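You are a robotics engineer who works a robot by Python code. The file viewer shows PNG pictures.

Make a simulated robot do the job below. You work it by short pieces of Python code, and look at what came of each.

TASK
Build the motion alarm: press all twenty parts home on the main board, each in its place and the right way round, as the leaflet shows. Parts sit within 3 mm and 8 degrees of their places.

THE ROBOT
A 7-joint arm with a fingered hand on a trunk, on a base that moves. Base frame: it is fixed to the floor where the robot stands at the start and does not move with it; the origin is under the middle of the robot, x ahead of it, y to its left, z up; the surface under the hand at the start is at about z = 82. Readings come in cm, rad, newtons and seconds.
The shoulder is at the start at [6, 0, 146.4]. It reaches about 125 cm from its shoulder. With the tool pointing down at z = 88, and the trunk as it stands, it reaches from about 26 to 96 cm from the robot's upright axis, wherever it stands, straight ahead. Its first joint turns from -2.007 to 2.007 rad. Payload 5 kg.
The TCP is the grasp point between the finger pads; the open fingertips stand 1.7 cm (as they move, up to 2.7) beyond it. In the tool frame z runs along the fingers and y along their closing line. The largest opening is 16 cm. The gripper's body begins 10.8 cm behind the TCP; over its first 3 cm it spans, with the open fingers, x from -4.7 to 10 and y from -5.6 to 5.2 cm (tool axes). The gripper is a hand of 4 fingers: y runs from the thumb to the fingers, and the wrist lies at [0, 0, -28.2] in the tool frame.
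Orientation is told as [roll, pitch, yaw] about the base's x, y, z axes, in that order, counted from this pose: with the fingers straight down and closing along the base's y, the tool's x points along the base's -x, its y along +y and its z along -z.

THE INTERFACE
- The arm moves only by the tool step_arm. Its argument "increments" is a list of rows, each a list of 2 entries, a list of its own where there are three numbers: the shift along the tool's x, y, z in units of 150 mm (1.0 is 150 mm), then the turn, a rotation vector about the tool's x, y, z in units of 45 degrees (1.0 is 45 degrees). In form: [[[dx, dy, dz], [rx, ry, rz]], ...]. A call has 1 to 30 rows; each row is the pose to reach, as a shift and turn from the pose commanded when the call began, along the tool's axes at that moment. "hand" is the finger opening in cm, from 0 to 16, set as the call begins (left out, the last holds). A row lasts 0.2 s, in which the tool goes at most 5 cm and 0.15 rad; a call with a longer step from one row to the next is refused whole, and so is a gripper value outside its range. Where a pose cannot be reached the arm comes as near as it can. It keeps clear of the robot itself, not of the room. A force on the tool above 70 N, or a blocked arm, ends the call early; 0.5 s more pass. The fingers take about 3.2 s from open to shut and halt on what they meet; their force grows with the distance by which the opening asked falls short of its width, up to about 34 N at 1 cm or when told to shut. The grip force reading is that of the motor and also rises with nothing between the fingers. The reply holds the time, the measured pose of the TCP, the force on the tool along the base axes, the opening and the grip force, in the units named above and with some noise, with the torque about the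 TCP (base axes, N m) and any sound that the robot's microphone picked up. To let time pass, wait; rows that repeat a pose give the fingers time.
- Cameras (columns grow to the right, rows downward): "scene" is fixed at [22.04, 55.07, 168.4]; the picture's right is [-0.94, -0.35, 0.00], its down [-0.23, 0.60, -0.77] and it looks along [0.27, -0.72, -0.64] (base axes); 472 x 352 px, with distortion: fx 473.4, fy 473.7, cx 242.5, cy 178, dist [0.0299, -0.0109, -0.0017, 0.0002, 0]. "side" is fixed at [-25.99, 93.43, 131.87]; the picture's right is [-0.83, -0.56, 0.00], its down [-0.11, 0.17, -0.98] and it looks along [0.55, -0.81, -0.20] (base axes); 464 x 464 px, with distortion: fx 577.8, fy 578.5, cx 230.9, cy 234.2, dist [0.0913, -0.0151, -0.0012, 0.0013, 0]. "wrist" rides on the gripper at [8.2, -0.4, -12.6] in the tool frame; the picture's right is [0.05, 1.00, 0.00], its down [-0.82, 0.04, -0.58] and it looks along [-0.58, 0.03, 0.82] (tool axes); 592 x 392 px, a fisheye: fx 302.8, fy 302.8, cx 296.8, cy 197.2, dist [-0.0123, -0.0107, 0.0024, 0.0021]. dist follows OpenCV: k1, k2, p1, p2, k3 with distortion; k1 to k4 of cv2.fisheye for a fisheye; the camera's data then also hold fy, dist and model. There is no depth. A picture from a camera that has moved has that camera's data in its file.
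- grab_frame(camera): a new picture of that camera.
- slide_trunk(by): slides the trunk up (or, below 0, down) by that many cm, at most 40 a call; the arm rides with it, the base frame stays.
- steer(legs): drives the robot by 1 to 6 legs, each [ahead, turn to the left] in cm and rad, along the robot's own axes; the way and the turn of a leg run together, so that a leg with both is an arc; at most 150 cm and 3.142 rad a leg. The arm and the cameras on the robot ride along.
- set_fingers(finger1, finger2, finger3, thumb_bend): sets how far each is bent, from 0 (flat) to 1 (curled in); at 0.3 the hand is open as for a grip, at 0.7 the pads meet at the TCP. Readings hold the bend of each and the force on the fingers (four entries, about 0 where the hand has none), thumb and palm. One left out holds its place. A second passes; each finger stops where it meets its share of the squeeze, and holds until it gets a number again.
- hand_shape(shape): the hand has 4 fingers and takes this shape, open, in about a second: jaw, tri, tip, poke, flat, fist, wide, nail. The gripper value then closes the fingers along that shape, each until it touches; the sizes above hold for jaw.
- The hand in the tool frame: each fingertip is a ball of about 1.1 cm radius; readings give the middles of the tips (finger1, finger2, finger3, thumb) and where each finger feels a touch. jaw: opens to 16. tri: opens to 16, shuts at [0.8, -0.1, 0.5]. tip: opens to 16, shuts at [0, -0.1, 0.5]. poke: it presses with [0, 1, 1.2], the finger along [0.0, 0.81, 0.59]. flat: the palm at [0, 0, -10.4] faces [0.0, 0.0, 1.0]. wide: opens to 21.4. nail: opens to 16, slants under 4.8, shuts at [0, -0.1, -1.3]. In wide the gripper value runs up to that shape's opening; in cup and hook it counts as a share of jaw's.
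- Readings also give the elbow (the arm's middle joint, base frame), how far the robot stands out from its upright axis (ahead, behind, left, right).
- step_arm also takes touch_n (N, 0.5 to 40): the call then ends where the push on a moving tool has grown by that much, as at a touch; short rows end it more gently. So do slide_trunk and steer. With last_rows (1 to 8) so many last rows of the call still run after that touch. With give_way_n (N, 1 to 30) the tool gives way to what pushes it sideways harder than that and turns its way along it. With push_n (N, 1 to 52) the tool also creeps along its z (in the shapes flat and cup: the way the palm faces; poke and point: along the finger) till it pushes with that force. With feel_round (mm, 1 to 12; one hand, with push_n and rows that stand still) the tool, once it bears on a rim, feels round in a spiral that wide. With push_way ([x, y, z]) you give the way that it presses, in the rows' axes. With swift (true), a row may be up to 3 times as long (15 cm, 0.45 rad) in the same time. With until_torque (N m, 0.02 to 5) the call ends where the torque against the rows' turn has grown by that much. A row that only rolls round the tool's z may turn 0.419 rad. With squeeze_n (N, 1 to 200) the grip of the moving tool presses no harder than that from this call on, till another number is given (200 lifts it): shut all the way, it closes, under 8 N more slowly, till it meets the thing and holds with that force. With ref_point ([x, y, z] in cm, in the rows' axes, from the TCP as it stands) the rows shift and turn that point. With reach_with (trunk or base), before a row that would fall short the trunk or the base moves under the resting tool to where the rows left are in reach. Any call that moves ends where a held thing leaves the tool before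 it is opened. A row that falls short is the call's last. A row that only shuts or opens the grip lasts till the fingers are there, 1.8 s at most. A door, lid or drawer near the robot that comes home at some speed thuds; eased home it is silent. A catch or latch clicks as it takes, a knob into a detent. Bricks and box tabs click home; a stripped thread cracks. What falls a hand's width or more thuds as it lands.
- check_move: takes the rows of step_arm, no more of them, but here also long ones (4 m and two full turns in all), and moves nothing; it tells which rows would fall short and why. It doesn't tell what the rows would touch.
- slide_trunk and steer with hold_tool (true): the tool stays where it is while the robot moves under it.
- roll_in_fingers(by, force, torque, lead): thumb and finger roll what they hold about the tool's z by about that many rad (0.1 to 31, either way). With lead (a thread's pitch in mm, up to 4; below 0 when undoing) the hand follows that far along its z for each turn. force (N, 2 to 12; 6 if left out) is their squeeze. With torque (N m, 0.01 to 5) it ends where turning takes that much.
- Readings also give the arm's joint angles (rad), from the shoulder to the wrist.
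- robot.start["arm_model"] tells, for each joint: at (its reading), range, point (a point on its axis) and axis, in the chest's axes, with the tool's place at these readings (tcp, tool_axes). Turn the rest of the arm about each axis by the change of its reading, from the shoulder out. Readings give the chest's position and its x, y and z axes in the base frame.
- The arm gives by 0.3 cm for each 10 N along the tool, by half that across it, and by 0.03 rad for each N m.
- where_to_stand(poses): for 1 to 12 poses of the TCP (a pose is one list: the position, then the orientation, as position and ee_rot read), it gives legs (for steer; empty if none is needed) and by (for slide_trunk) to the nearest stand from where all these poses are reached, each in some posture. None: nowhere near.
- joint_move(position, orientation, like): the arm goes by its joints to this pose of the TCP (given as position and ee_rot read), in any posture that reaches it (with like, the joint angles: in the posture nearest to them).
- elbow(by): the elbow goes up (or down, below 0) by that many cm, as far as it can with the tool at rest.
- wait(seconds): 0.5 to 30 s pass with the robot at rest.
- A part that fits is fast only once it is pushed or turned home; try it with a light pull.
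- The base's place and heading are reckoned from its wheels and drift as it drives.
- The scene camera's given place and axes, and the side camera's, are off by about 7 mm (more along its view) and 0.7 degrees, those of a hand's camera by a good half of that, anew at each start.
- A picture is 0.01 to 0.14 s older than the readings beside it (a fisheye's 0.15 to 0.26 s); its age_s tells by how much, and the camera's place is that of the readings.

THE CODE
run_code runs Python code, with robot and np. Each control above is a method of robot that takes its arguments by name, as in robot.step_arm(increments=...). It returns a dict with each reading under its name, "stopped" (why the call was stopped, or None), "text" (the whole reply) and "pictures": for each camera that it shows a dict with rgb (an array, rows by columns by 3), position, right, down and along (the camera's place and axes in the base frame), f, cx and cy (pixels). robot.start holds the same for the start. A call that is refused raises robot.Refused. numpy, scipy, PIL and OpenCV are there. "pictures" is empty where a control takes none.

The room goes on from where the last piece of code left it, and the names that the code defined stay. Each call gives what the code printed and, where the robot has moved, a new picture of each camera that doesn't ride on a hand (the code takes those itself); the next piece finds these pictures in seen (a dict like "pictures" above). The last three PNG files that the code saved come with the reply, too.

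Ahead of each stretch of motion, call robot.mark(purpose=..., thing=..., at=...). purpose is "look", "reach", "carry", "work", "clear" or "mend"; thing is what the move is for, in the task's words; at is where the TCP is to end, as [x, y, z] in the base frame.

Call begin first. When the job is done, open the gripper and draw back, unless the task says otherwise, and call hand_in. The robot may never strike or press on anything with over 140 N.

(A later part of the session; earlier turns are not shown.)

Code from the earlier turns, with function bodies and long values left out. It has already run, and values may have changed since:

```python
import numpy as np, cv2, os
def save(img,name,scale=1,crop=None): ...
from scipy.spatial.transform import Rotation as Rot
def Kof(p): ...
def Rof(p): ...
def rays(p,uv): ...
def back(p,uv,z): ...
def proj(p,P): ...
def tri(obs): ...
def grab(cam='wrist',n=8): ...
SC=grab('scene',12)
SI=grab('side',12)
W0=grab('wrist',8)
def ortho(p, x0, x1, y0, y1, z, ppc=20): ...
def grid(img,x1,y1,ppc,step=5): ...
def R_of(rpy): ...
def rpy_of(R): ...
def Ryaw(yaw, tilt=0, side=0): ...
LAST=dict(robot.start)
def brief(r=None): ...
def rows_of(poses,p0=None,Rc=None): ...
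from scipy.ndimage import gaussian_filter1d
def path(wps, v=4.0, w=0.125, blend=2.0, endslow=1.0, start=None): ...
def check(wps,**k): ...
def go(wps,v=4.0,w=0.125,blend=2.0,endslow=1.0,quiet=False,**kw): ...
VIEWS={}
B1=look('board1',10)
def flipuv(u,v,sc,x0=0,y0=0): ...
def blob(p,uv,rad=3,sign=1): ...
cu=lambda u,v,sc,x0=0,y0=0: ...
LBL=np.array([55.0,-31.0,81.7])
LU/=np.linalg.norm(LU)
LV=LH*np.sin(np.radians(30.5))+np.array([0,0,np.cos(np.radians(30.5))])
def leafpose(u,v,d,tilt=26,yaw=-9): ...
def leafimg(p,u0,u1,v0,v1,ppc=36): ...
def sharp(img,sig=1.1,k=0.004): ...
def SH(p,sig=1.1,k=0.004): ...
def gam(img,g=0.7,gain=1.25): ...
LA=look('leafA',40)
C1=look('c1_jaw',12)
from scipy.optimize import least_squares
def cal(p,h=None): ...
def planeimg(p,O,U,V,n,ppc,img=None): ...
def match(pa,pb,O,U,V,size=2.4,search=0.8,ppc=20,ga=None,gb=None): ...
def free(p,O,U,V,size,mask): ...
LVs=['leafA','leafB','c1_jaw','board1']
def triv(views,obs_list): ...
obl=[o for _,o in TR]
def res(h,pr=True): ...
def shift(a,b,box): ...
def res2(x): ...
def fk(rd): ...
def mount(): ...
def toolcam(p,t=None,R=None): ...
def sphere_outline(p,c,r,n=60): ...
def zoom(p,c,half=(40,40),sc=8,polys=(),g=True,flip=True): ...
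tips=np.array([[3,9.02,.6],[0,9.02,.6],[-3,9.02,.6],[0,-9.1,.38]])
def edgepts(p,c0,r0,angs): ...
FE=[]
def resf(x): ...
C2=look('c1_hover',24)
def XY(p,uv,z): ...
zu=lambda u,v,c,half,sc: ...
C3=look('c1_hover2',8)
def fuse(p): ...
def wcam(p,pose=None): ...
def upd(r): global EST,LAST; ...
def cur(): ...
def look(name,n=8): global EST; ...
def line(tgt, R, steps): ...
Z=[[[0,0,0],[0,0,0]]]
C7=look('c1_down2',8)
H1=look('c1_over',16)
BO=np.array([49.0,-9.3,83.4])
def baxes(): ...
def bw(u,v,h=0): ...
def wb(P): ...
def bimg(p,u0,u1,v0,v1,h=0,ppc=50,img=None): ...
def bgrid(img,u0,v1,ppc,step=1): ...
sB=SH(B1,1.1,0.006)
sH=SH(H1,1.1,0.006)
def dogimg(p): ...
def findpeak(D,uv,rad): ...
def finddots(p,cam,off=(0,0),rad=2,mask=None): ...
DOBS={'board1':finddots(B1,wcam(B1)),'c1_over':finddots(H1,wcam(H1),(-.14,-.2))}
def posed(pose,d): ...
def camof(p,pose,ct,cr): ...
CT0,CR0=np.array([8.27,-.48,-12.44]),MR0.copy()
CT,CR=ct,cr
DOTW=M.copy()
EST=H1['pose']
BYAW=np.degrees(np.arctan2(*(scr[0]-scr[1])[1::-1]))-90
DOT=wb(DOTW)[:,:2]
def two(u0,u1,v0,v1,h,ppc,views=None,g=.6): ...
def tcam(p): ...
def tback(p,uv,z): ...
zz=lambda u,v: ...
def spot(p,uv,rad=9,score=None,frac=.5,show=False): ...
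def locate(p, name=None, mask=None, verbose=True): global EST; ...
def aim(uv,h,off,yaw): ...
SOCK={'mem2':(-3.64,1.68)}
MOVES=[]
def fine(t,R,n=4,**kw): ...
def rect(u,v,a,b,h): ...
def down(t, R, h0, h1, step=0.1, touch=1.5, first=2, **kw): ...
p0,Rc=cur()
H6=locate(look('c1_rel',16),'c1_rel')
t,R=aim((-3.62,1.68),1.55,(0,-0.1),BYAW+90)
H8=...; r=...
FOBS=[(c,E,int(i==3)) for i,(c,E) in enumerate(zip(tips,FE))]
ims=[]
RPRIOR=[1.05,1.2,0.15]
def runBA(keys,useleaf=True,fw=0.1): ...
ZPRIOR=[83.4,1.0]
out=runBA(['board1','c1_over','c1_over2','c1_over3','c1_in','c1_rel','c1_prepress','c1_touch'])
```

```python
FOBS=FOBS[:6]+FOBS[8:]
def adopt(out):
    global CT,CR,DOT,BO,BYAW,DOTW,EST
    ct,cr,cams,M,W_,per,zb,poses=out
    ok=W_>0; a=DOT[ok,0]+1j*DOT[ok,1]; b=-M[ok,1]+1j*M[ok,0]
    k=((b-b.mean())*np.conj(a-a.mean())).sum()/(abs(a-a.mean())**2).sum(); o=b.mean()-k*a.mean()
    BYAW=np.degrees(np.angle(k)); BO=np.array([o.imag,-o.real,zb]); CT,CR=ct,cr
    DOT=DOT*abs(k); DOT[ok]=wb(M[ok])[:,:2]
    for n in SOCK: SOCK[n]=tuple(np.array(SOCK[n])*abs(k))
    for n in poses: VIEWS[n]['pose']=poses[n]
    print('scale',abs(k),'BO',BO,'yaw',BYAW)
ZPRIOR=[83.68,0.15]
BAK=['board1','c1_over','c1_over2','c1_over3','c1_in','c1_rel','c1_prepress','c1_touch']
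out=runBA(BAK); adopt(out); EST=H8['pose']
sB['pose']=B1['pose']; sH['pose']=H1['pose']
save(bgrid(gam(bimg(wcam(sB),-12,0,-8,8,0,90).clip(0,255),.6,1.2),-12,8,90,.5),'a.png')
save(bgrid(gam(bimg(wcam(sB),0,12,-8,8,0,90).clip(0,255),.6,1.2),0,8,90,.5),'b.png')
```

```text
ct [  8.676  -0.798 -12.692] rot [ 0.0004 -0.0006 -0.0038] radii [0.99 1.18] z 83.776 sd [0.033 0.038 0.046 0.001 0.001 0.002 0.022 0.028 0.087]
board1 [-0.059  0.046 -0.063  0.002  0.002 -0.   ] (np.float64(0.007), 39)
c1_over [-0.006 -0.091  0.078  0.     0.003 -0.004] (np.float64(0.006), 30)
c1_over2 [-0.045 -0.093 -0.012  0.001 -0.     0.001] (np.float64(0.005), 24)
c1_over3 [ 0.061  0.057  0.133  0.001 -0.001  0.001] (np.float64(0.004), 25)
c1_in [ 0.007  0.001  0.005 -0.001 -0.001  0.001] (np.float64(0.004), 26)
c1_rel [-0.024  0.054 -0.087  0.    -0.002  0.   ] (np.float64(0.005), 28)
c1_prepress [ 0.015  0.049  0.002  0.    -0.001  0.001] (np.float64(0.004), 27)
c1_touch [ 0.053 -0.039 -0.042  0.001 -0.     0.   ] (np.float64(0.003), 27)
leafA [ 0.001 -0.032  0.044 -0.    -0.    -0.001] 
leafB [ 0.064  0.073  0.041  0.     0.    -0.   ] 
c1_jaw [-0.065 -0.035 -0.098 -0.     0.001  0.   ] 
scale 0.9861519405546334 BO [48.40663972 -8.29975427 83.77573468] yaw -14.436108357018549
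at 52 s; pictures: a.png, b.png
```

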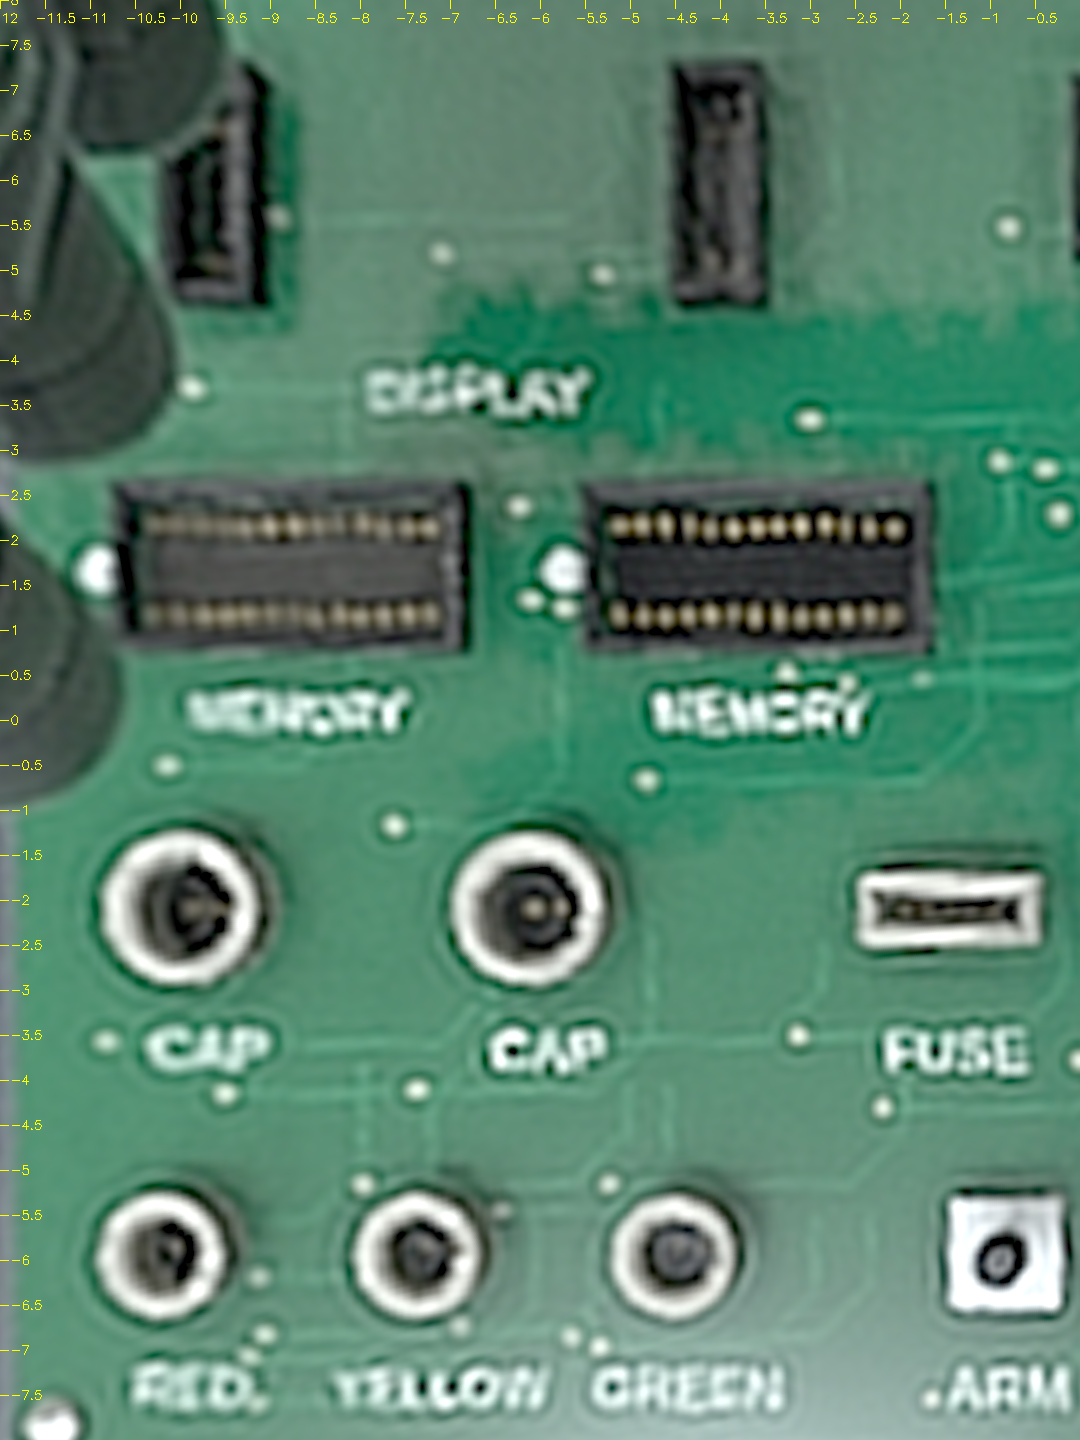

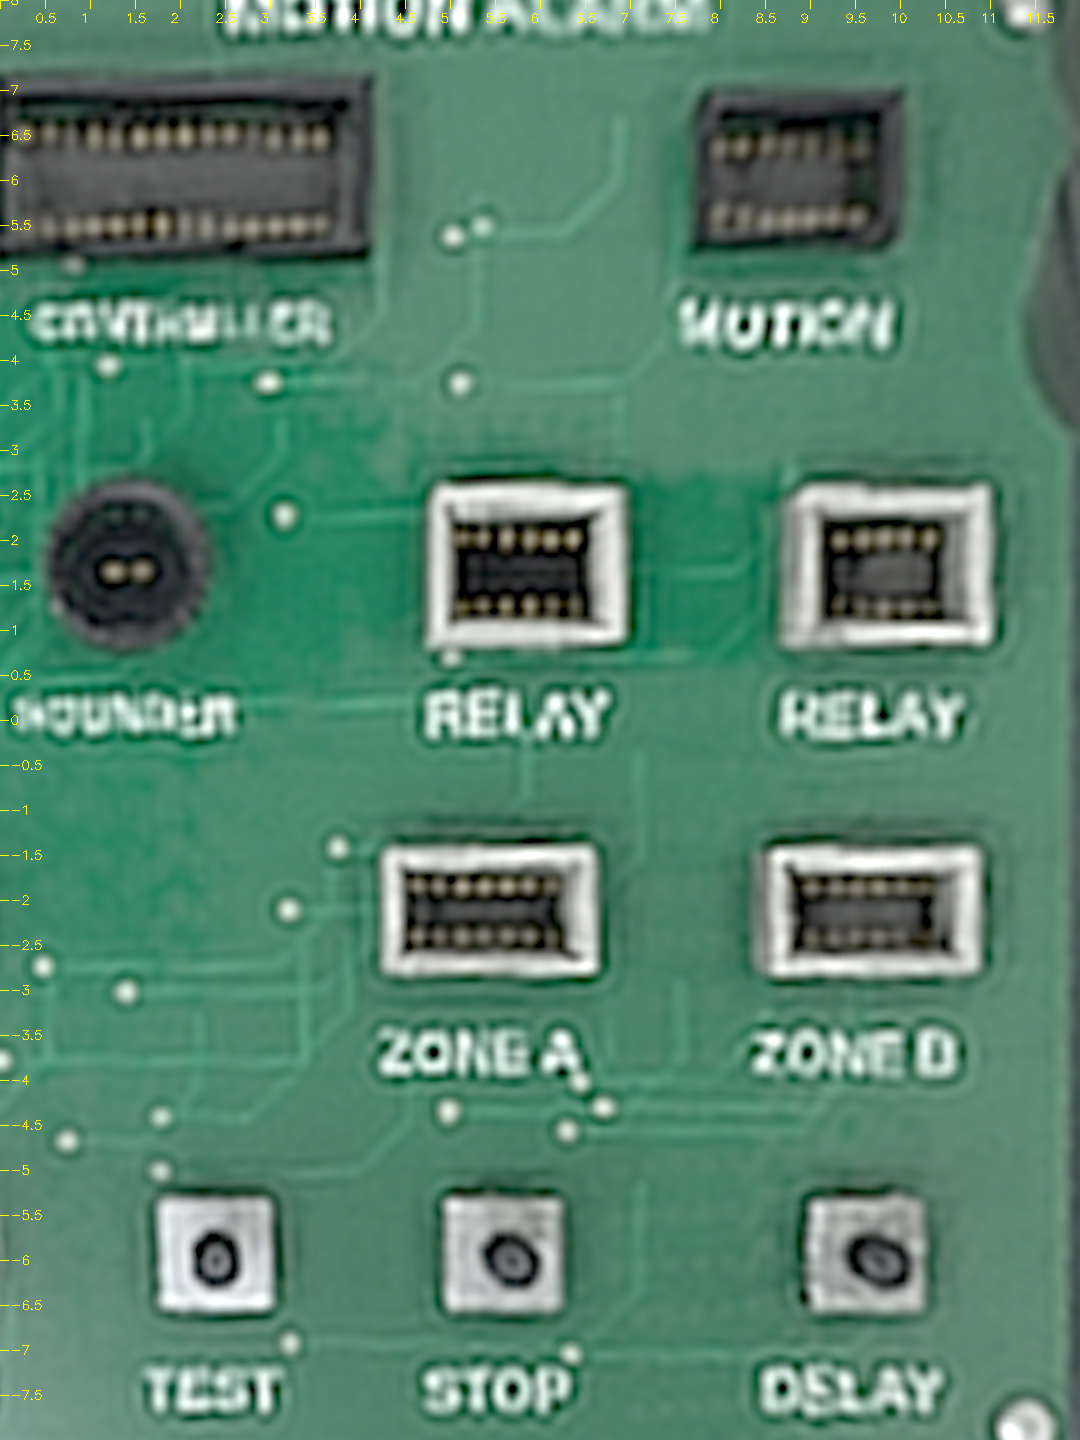

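```python
SOCK.update(mem1=(-8.73,1.66),mem2=(-3.58,1.655),ctrl=(1.913,5.99),motion=(8.79,5.98),sounder=(1.42,1.655),relay1=(5.75,1.655),relay2=(9.67,1.655),zoneA=(5.38,-2.125),zoneB=(9.5,-2.125),fuse=(-1.42,-2.125),cap1=(-9.7,-2.125),cap2=(-5.92,-2.125),red=(-9.9,-5.85),yellow=(-7.15,-5.85),green=(-4.37,-5.85),arm=(-.78,-5.85),test=(2.38,-5.85),stop=(5.52,-5.85),delay=(9.45,-5.85),disp=(-6.75,5.82))
ZT=81.95
W0['pose']=fuse(W0)
cB=wcam(B1); scr=back(cB,[blob(B1,flipuv(298,872,2.5),4),blob(B1,flipuv(1077,937,2.5),4),blob(B1,flipuv(1067,417,2.5),3)],BO[2]+0.12); scr=np.vstack([scr,scr[0]+scr[2]-scr[1]])
whitecap=tri([(cB,flipuv(878,250,2.5)),(wcam(H1),flipuv(1205,912,2.5))]); print('white cap top',whitecap)
buz=tri([(wcam(C1),flipuv(467,756,2.5)),(wcam(C3,fuse(C3)),zu(68,839,(296,196),(150,110),4.5)),(wcam(C2,fuse(C2)),zu(82,842,(296,196),(150,110),4.5))]); print('buzzer top',buz)
def lpt(p,u,v): return proj(p,LBL+u*LU+v*LV)[0]
TRc=tri([(wcam(LA),flipuv(1419,277,2.5)),(SC,cu(807,124,3)),(SI,cu(900,90,3,0,160))]);print(TRc)
# leaflet corners from the wrist views
Xl,_=triv({k:wcam(VIEWS[k]) for k in LVs[:3]},obl); cen=Xl.mean(0); nrm=np.linalg.svd(Xl-cen)[2][2]; print('leaf plane',cen,nrm)
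def onleaf(p,uv): d=rays(p,uv)[0]; return p['position']+d*((cen-p['position'])@nrm)/(d@nrm)
LTR=onleaf(wcam(LA),flipuv(1419,277,2.5)); LBR=onleaf(wcam(C1),flipuv(1251,601,2.5)); LBLc=onleaf(cB,flipuv(1242,372,2.5)); print(LTR,LBR,LBLc)
def fitcam(p,P,uv):
    f=lambda h:np.r_[(proj(cal(p,h),P)-uv).ravel()/0.5,h[:3]/0.8,h[3:]/0.012]
    s_=least_squares(f,np.zeros(6),loss='soft_l1',x_scale=[1,1,1,.02,.02,.02]); print(s_.x.round(3),(f(s_.x)[:-6]*.5).round(1)); return s_.x
hSC=fitcam(SC,np.vstack([scr,whitecap[0],LTR,LBR,LBLc]),np.array([cu(644,971,8,150,205),cu(1112,397,8,150,205),cu(663,168,8,150,205),cu(163,671,8,150,205),cu(375,211,8,150,205),cu(748,43,8,175,35),cu(1058,745,8,175,35),cu(528,1372,8,175,35)]))
hSI=fitcam(SI,np.vstack([scr[[0,1,3]],whitecap[0],LTR,LBR,LBLc]),np.array([cu(517,582,9,140,290),cu(1219,346,9,140,290),cu(130,391,9,140,290),cu(504,200,9,140,290),cu(896,68,9,200,182),cu(1217,842,9,200,182),cu(412,1112,9,200,182)]))
SCc,SIc=cal(SC,hSC),cal(SI,hSI)
save(grid(gam(ortho(wcam(SH(W0,1.1,.01)),60,100,-35,25,ZT,22)),100,25,22),'a.png')
SCn=grab('scene',8)
save(grid(gam(ortho(cal(SCn,hSC),60,100,-35,25,ZT,22)),100,25,22),'b.png')
print('chip2 dot',tri([(wcam(LA),zu(333,220,flipuv(105,620,2.5),(18,18),18)),(wcam(H1),flipuv(1379,405,2.5))]))
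print('chip2 dot fixed',tri([(SCc,(103.3+(810-648-324)/27,251+(948-648-324)/27)),(SIc,(107.3+(184-324)/27,314.5+(931-648-324)/27))]))
```

```text
white cap top (array([ 60.33962989, -16.90352703,  84.01846299]), [0.05, 0.05])
buzzer top (array([ 37.88176252, -47.98453416,  83.85413461]), [0.01, 0.05, 0.05])
(array([ 63.2941456 , -76.52073956, 108.10160431]), [0.58, 0.28, 0.79])
leaf plane [ 55.49571332 -54.68190103  91.03123812] [-0.85489163  0.14386791  0.49845996]
[ 62.39451736 -74.33616349 108.53584879] [ 47.58305136 -71.60605567  82.34523305] [ 54.37403473 -31.02952039  82.2808217 ]
[ 1.300e-01  6.710e-01  1.744e+00  1.000e-03 -2.000e-03 -3.000e-03] [-0.4 -0.1 -0.6  0.5 -0.1  0.7  0.3  0.1  1.9 -0.3 -0.2 -0.5 -0.3  0.6
  1.4 -1.6]
[-0.102 -0.192  0.743 -0.003  0.001 -0.002] [-0.2  0.  -0.6 -0.   0.   0.   1.1 -1.8 -0.4 -0.3 -0.1  0.3  1.6  0.7]
chip2 dot (array([81.28635571, -3.14256316, 82.42512071]), [0.14, 0.14])
chip2 dot fixed (array([80.10471515, -3.64626334, 83.26878046]), [0.01, 0.01])
at 52 s; pictures: a.png, b.png
```

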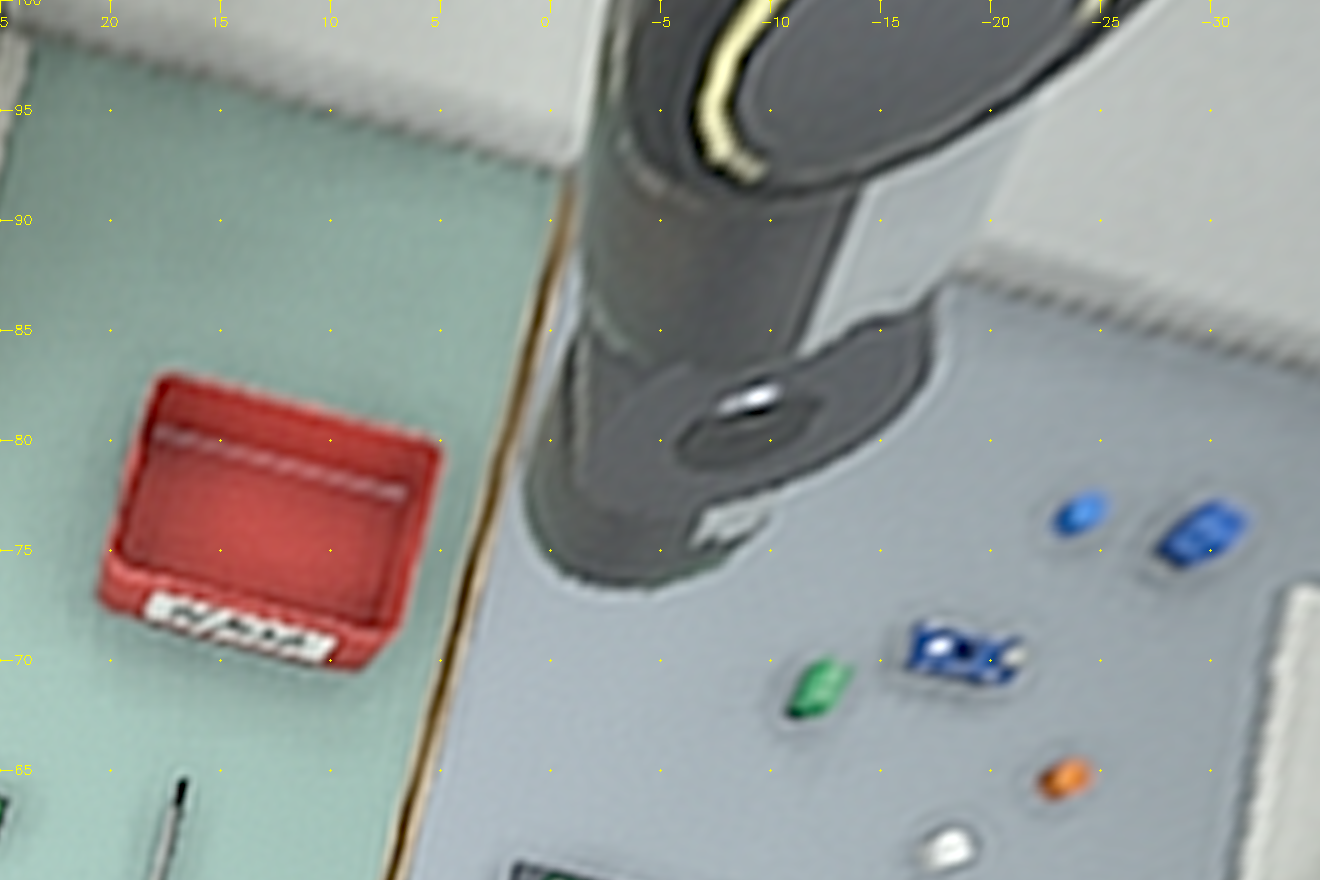

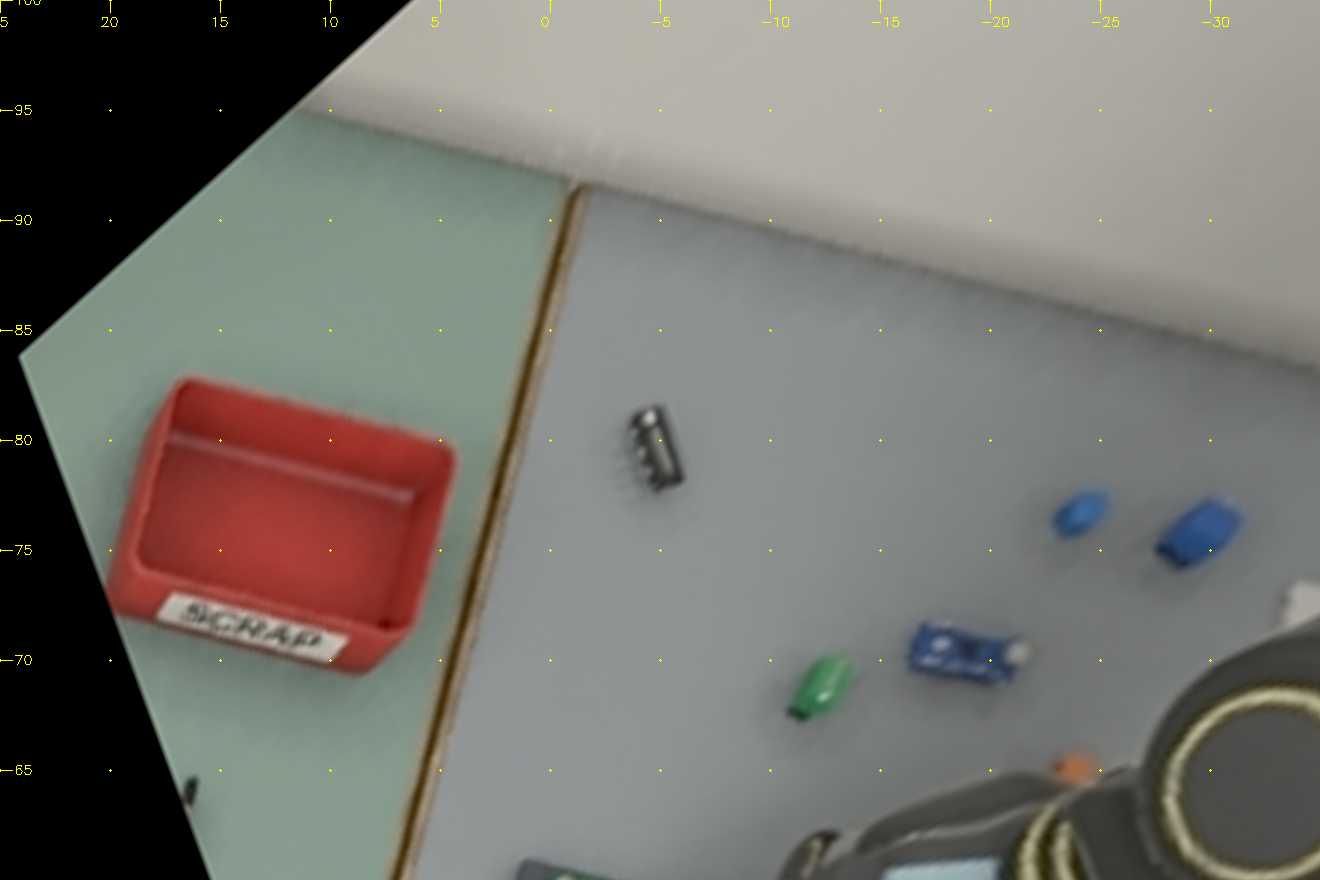

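```python
YAW=[75.5]
def yaw_now():
    y=np.degrees(rpy_of(cur()[1])[2]); y+=360*round((YAW[0]-y)/360); return y
def trap(n,a=2.0,b=2.5):
    i=np.arange(n)+.5; sp=np.minimum(1,np.minimum(i/a,(n-i)/b)); return np.cumsum(sp)/sp.sum()
def plan(wps,yaw,tilt=0,side=0,v=4.0,lead=1,tail=1,blend=3.0,nmin=0,a=2.5,b=3.0):
    p0,Rc=cur(); y0=yaw_now(); P=np.array([p0]+[np.array(w,float) for w in wps])
    pts=np.vstack([np.linspace(a_,b_,max(2,int(np.linalg.norm(b_-a_)/0.05)),endpoint=False) for a_,b_ in zip(P[:-1],P[1:])]+[P[-1:]])
    if len(wps)>1:
        sg=blend/0.05/2; pad=int(4*sg)+1; pts=gaussian_filter1d(np.pad(pts,((pad,pad),(0,0)),mode='edge'),sg,axis=0,mode='nearest')
    S=np.r_[0,np.cumsum(np.linalg.norm(np.diff(pts,axis=0),axis=1)+1e-9)]
    ty=Rot.from_matrix(Ryaw(y0).T@Rc).as_rotvec(); te=Rot.from_matrix(Ryaw(0).T@Ryaw(0,tilt,side)).as_rotvec()
    ang=np.hypot(np.radians(yaw-y0),np.linalg.norm(te-ty))
    n=max(3,nmin)
    while np.diff(np.r_[0,trap(n,a,b)]).max()*S[-1]>v or n-lead-tail<2 or np.diff(np.r_[0,trap(n-lead-tail,1.5,1.5)]).max()*ang>0.147: n+=1
    fs=trap(n,a,b); fr=np.r_[np.zeros(lead),trap(n-lead-tail,1.5,1.5),np.ones(tail)]
    out=[(np.array([np.interp(f*S[-1],S,pts[:,k]) for k in range(3)]),Ryaw(y0+(yaw-y0)*g)@Rot.from_rotvec(ty+(te-ty)*g).as_matrix()) for f,g in zip(fs,fr)]
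    return out
def wall_gap(ps):
    pts=np.array([[3,12.5,-1.5],[-3,12.5,-1.5],[9.5,0,-13],[9.5,-1.5,-13],[0,-6,-4],[-3.7,4.6,-12],[-3.7,-4.6,-12]]); o=[]
    for p,R in ps:
        W_=pts@R.T+p; o.append((min(((np.array([91.7,-1.3])-W_[:,:2])@[.970,-.245]).min(),99)-1,((W_[:,:2]-[16,-66.0])@[.245,.970]).min()-1,
          min([((w-cen)@nrm)-1 if (w-LBLc)@LU>-2 and (w-cen)@nrm>-6 and w[2]<110 else 99 for w in W_])))
    return np.min(o,0).round(1)
def fly(wps,yaw,dry=False,tilt=0,side=0,v=4.0,lead=1,tail=1,blend=3.0,nmin=0,a=2.5,b=3.0,**kw):
    ps=plan(wps,yaw,tilt,side,v,lead,tail,blend,nmin,a,b); gaps=wall_gap(ps)
    ck=robot.check_move(increments=rows_of([ps[i] for i in np.unique(np.linspace(0,len(ps)-1,min(30,len(ps))).round().astype(int))]))['text']
    print(len(ps),'rows; gaps back wall, side wall, leaflet',gaps,'|',ck.split('\n')[0])
    if dry: return ps
    if 'every row is in reach' not in ck: raise Exception(ck)
    base=cur(); p0=base; j0=LAST['joint angles']; tgt=ps[-1]
    while ps:
        ch,ps=ps[:30],ps[30:]
        r=upd(robot.step_arm(increments=rows_of(ch,*base),**kw)); base=ch[-1]
        if r['stopped']: break
    YAW[0]=yaw; MOVES.append((p0[0],p0[1],tgt[0],tgt[1],j0,r['joint angles'])); brief(); heard(r); return r
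def heard(r):
    for l in r['text'].split('\n'):
        if l.startswith('heard'): print('>>>',l)
p0,Rc=cur()
wp=[p0+[0,0,4.5],(70,-4.5,89.5),(77.5,-4.4,87.6)]
ps=fly(wp,-147,dry=True,lead=2,tail=0,a=1.5)
for p,R in ps[:7]+ps[-4:]: print(p.round(1),np.degrees(rpy_of(R)).round(0))
```

```text
30 rows; gaps back wall, side wall, leaflet [ 0.5 57.1 99. ] | would fall short: row 25 (row 25: joint 5, 7 at its end (1 is at the shoulder); short by 0.1 cm and 0.052 rad; another posture of the arm reaches the last pose; with reach_with the robot looks for a place from which the rows are in reach)
[50.8 -5.1 84.6] [ 0.  0. 75.]
[50.8 -5.1 85.7] [ 0.  0. 75.]
[50.8 -5.1 86.8] [ 0.  0. 73.]
[51.1 -5.1 87.8] [ 0.  0. 64.]
[52.  -5.1 88.5] [ 0.  0. 56.]
[53.  -5.  88.7] [ 0.  0. 48.]
[54.1 -5.  88.8] [ 0.  0. 39.]
[75.9 -4.4 88. ] [   0.    0. -128.]
[76.8 -4.4 87.8] [   0.    0. -136.]
[77.3 -4.4 87.6] [   0.    0. -144.]
[77.5 -4.4 87.6] [   0.    0. -147.]
at 52 s; pictures: scene, side
```

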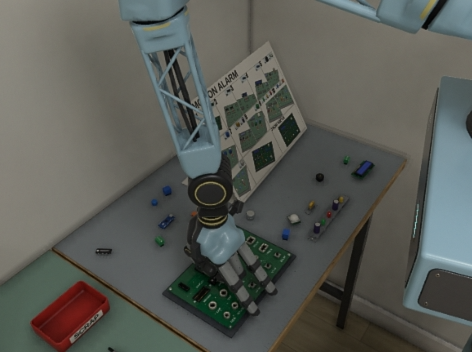

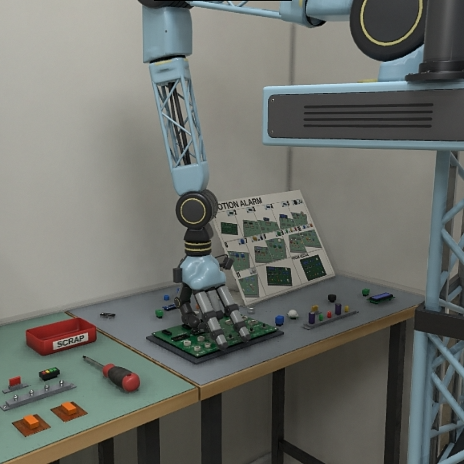

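```python
print(LAST['joint angles'])
p0,Rc=cur()
for wp,y,a_ in (([p0+[0,0,4.5],(62,-4.5,89.5),(75.5,-4.4,88)],-147,14),([p0+[0,0,4.5],(62,-4.5,89.5),(75.5,-4.4,88)],-147,28),([p0+[0,0,4.5],(62,-10,89.5),(75.5,-4.4,88)],-147,1.5),([p0+[0,0,4.5],(62,2,89.5),(75.5,-4.4,88)],-147,1.5),([p0+[0,0,4.5],(58,-4.5,89.5)],-100,1.5)):
    ps=fly(wp,y,dry=True,lead=2,tail=0,a=a_)
print(robot.where_to_stand(poses=[[79.4,-4.3,82,0,0,np.radians(-164)]])['text'])
```

```text
[0.016, 1.244, -0.094, 2.068, -0.483, -0.185, -2.457]
30 rows; gaps back wall, side wall, leaflet [ 2.6 57.  99. ] | would fall short: row 25, 26, 27, 28, 29, 30 (row 25: joint 7 at its end (1 is at the shoulder); short by 0.4 cm and 1.972 rad; another posture of the arm reaches the last pose; with reach_with the robot looks for a place from which the rows are in reach)
30 rows; gaps back wall, side wall, leaflet [ 2.7 57.  99. ] | would fall short: row 25, 26, 27, 28, 29, 30 (row 25: joint 7 at its end (1 is at the shoulder); short by 0.5 cm and 1.937 rad; another posture of the arm reaches the last pose; with reach_with the robot looks for a place from which the rows are in reach)
30 rows; gaps back wall, side wall, leaflet [ 2.3 56.9 99. ] | would fall short: row 25 (row 25: joint 5, 7 at its end (1 is at the shoulder); short by 0.1 cm and 0.087 rad; another posture of the arm reaches the last pose; with reach_with the robot looks for a place from which the rows are in reach)
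30 rows; gaps back wall, side wall, leaflet [ 2.5 57.1 99. ] | every row is in reach
25 rows; gaps back wall, side wall, leaflet [18.2 57.  99. ] | every row is in reach
legs: []
by: -20.0
at 52 s; pictures: scene, side
```

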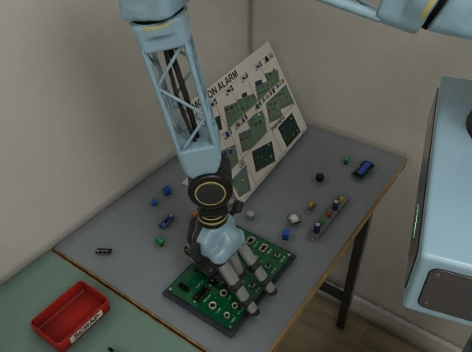

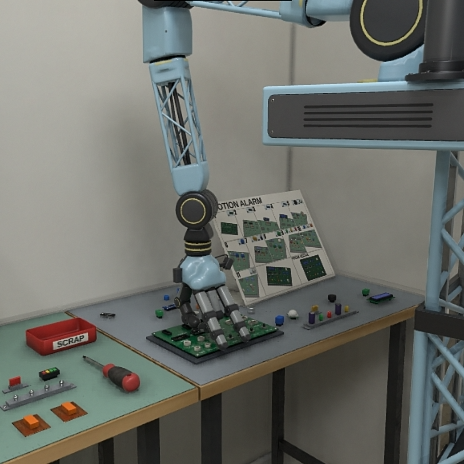

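```python
def rows_of(poses,p0=None,Rc=None):
    if p0 is None: p0,Rc=cur()
    out=[];prev=np.zeros(3)
    for p,R in poses:
        rv=Rot.from_matrix(Rc.T@R).as_rotvec(); a=np.linalg.norm(rv)
        if a>1e-6:
            alt=rv*(a-2*np.pi)/a
            if np.linalg.norm(alt-prev)<np.linalg.norm(rv-prev): rv=alt
        prev=rv; out.append([list(map(float,Rc.T@(np.array(p)-p0)/15.)),list(map(float,rv/(np.pi/4)))])
    return out
for wp,y,a_ in (([p0+[0,0,4.5],(62,-4.5,89.5),(75.5,-4.4,88)],-147,14),([p0+[0,0,4.5],(62,-4.5,89.5),(75.5,-4.4,88)],-147,1.5),([p0+[0,0,4.5],(62,-4.5,89.5),(75.5,-4.4,88),(79.4,-4.3,84),(79.4,-4.3,81.9)],-164,1.5)):
    ps=fly(wp,y,dry=True,lead=2,tail=0,a=a_)
print(robot.where_to_stand(poses=[[79.4,-4.3,82,0,0,np.radians(-164)],[51,0,84.4,0,0,np.radians(-104)],[27.5,-56,84,0,0,0],[40,-10,86,0,0,0],[75,-28,85,0,0,0]])['text'])
```

```text
30 rows; gaps back wall, side wall, leaflet [ 2.6 57.  99. ] | every row is in reach
30 rows; gaps back wall, side wall, leaflet [ 2.4 57.1 99. ] | every row is in reach
32 rows; gaps back wall, side wall, leaflet [-1.1 57.1 99. ] | every row is in reach
legs: []
by: -20.0
at 52 s; pictures: scene, side
```

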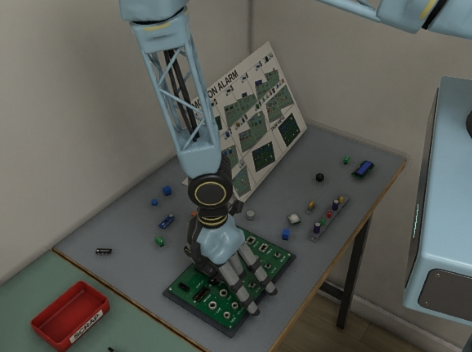

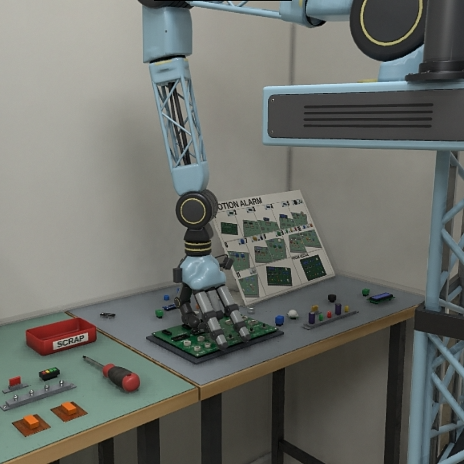

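```python
robot.mark(purpose='reach',thing='second memory chip',at=[79.4,-4.3,81.9])
r=fly([p0+[0,0,4.5],(62,-4.5,89.5),(75.5,-4.4,88)],-147,lead=2,tail=0,a=1.5,hand=2.6); print(r['joint angles'],r['elbow'])
D1=look('c2_a',12)
save(gam(SH(D1,1.1,0.01)['rgb'][::-1,::-1],.8,1.1),'a.png',2.5)
save(grid(gam(ortho(wcam(SH(D1,1.1,0.006)),75,84,-10,1,82.62,100),.7,1.2),84,1,100,1),'c.png')
```

```text
30 rows; gaps back wall, side wall, leaflet [ 2.4 57.1 99. ] | every row is in reach
t 58.8 pos [75.47, -4.52, 87.96] rpy [-2.00e-01  1.00e-01 -1.47e+02] F [-0.1, -0.2, -0.5] T [0.01, -0.02, -0.01] w 2.5 g 0.1 stop None
[-0.312, 1.356, -0.538, 1.513, 1.093, 0.6, 0.169] [53.68, 13.17, 153.08]
at 59 s; pictures: scene, side, a.png, c.png
```

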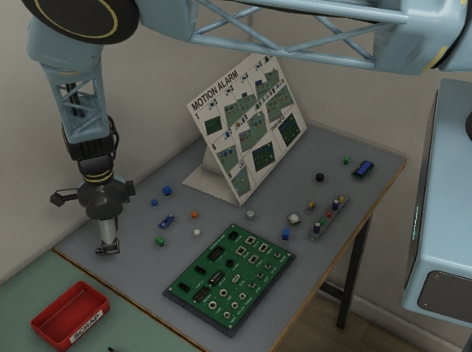

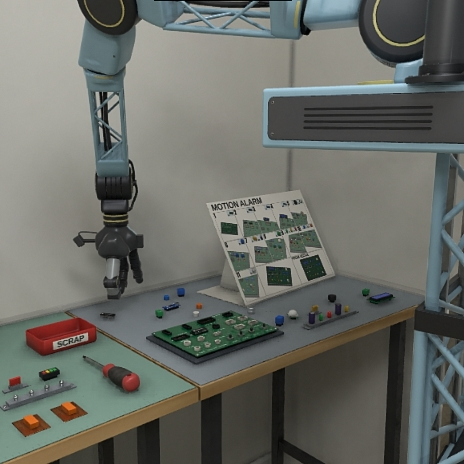

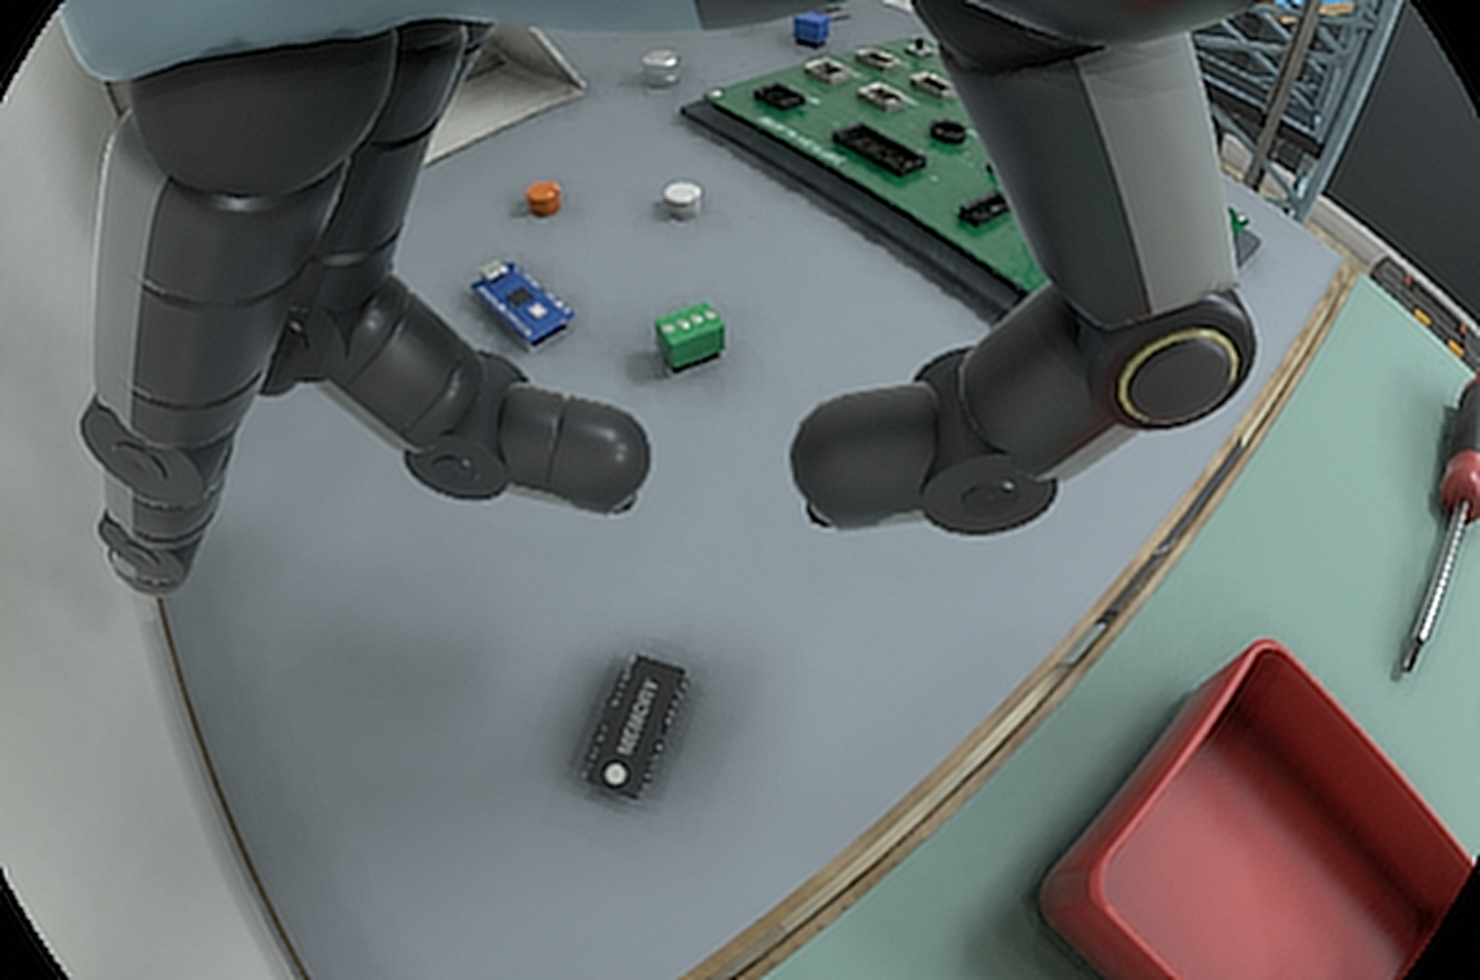

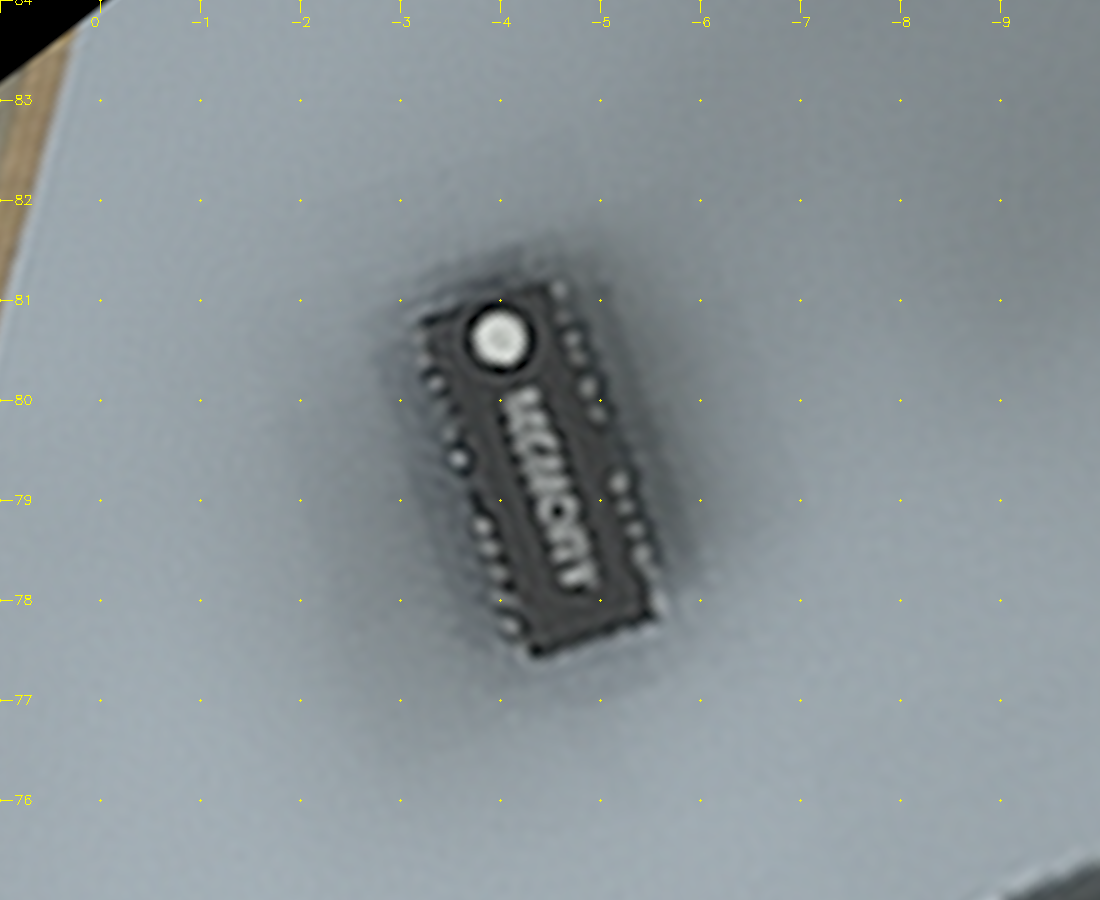

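```python
print('table edge',back(wcam(D1),[flipuv(165,620,2.5),flipuv(305,975,2.5)],ZT).round(1))
c=np.array([79.28,-4.40,0]); yw=-162.8; R=Ryaw(yw); t=c-R@np.array([0,-0.25,0])
r=fly([(t[0]-.3,t[1],84.5),(t[0],t[1],82.7)],yw,lead=0,tail=2,v=2.0,blend=1.5,a=1.5,b=2.5)
D2=look('c2_b',6)
dd=spot(D2,proj(wcam(D2),[80.61,-3.99,82.62])[0],8); X=back(wcam(D2),dd,82.62)[0]; dlt=X-[80.61,-3.99,82.62]; print('dot shift',dlt.round(2),tri([(wcam(D1),proj(wcam(D1),[80.61,-3.99,82.62])[0]),(wcam(D2),dd)]))
assert np.linalg.norm(dlt)<0.4
t=t+dlt
r=down(t,R,82.3,81.3,step=0.11,touch=2.0,first=1)
D3=look('c2_down',6); print(EST[0])
save(zoom(SH(D3,1.1,0.012),np.array([296,200]),(110,70),6),'a.png')
```

```text
table edge [[ 87.3 -19.2  82. ]
 [ 90.6  -6.9  82. ]]
6 rows; gaps back wall, side wall, leaflet [ 1.1 61.7 99. ] | every row is in reach
t 60.4 pos [79.44, -4.47, 82.67] rpy [   0.2   -0.2 -162.6] F [0.7, -0.2, 0.8] T [0.0, -0.01, 0.0] w 2.5 g 0.0 stop None
dot shift [ 0.04 -0.06  0.  ] (array([80.59636486, -4.04699935, 82.5079192 ]), [0.03, 0.03])
t 62.1 pos [79.35, -4.72, 81.86] rpy [   0.2    0.5 -162.6] F [-0.3, 0.0, 0.6] T [-0.08, 0.01, -0.01] w 2.61 g 0.1 stop stopped in row 6: the force on the tool changed by as much as was asked; the commanded pose now lies on the row's line, as far along as the tool got
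[0.0, 0.0, 0.1, 0.0, 0.1, 0.1] None ["joints allow a turn about the tool's z of: [2.443, -4.887]", 'trunk travel left (down, up): [-82.7, 16.3]', "stopped in row 6: the force on the tool changed by as much as was asked; the commanded pose now lies on the row's line, as far along as the tool got"]
[79.30336073 -4.70838837 81.92068788]
at 62 s; pictures: scene, side, a.png
```

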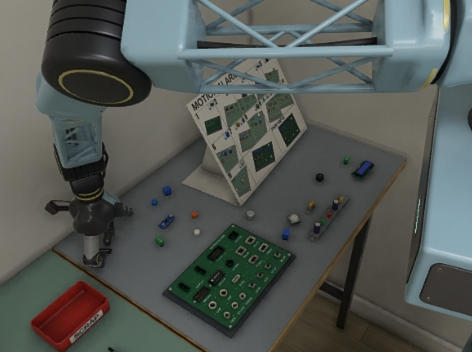

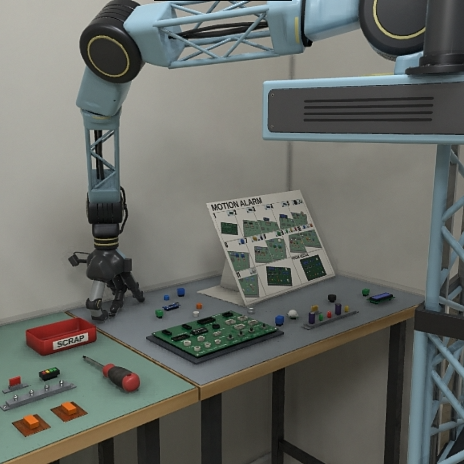

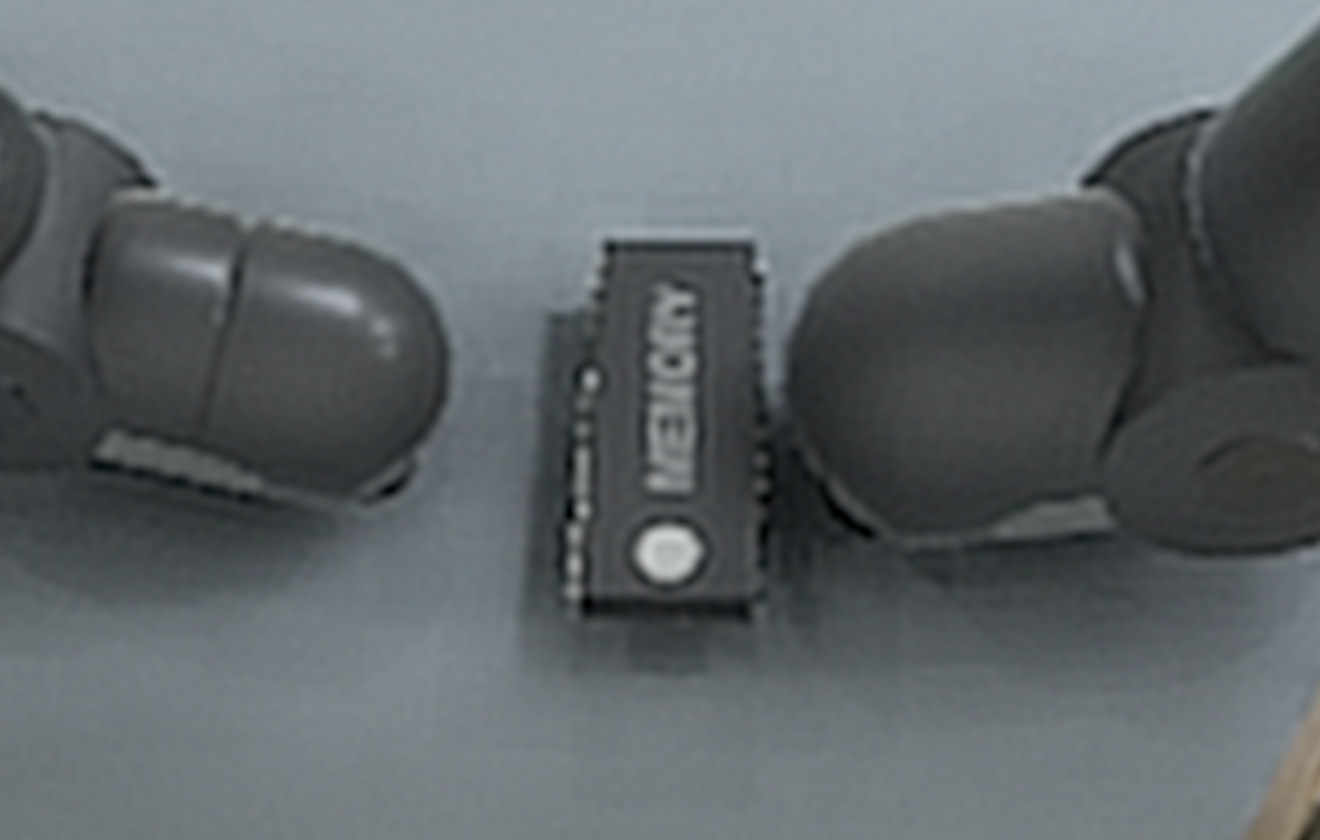

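```python
r=upd(robot.step_arm(increments=Z*3,hand=0.3,squeeze_n=5,push_n=2)); brief(); print(r['fingertips'],r['finger forces'],r.get('touch'),r['bend'])
D4=look('c2_grip',6); print(EST[0])
save(zoom(SH(D4,1.1,0.012),np.array([296,200]),(110,70),6),'a.png')
```

```text
t 63.6 pos [79.49, -4.61, 81.85] rpy [   0.3    0.5 -162.6] F [0.2, -0.9, 3.5] T [-0.35, -0.09, -0.05] w 0.94 g 4.7 stop None
[[3.03, 11.79, -0.86], [-0.04, 1.31, -1.14], [-3.04, 11.9, -1.03], [0.04, -1.9, -1.39]] [2.2, 2.8, 1.3, 0.0, 2.9, 0.0] [[3.01, 11.75, -0.04], [-0.09, 0.51, -0.93], [-2.97, 11.96, 0.01], [0.0, -0.96, -0.87]] [0.06, 0.74, 0.07, 0.57]
[79.37205401 -4.6678338  81.9121745 ]
at 64 s; pictures: scene, side, a.png
```

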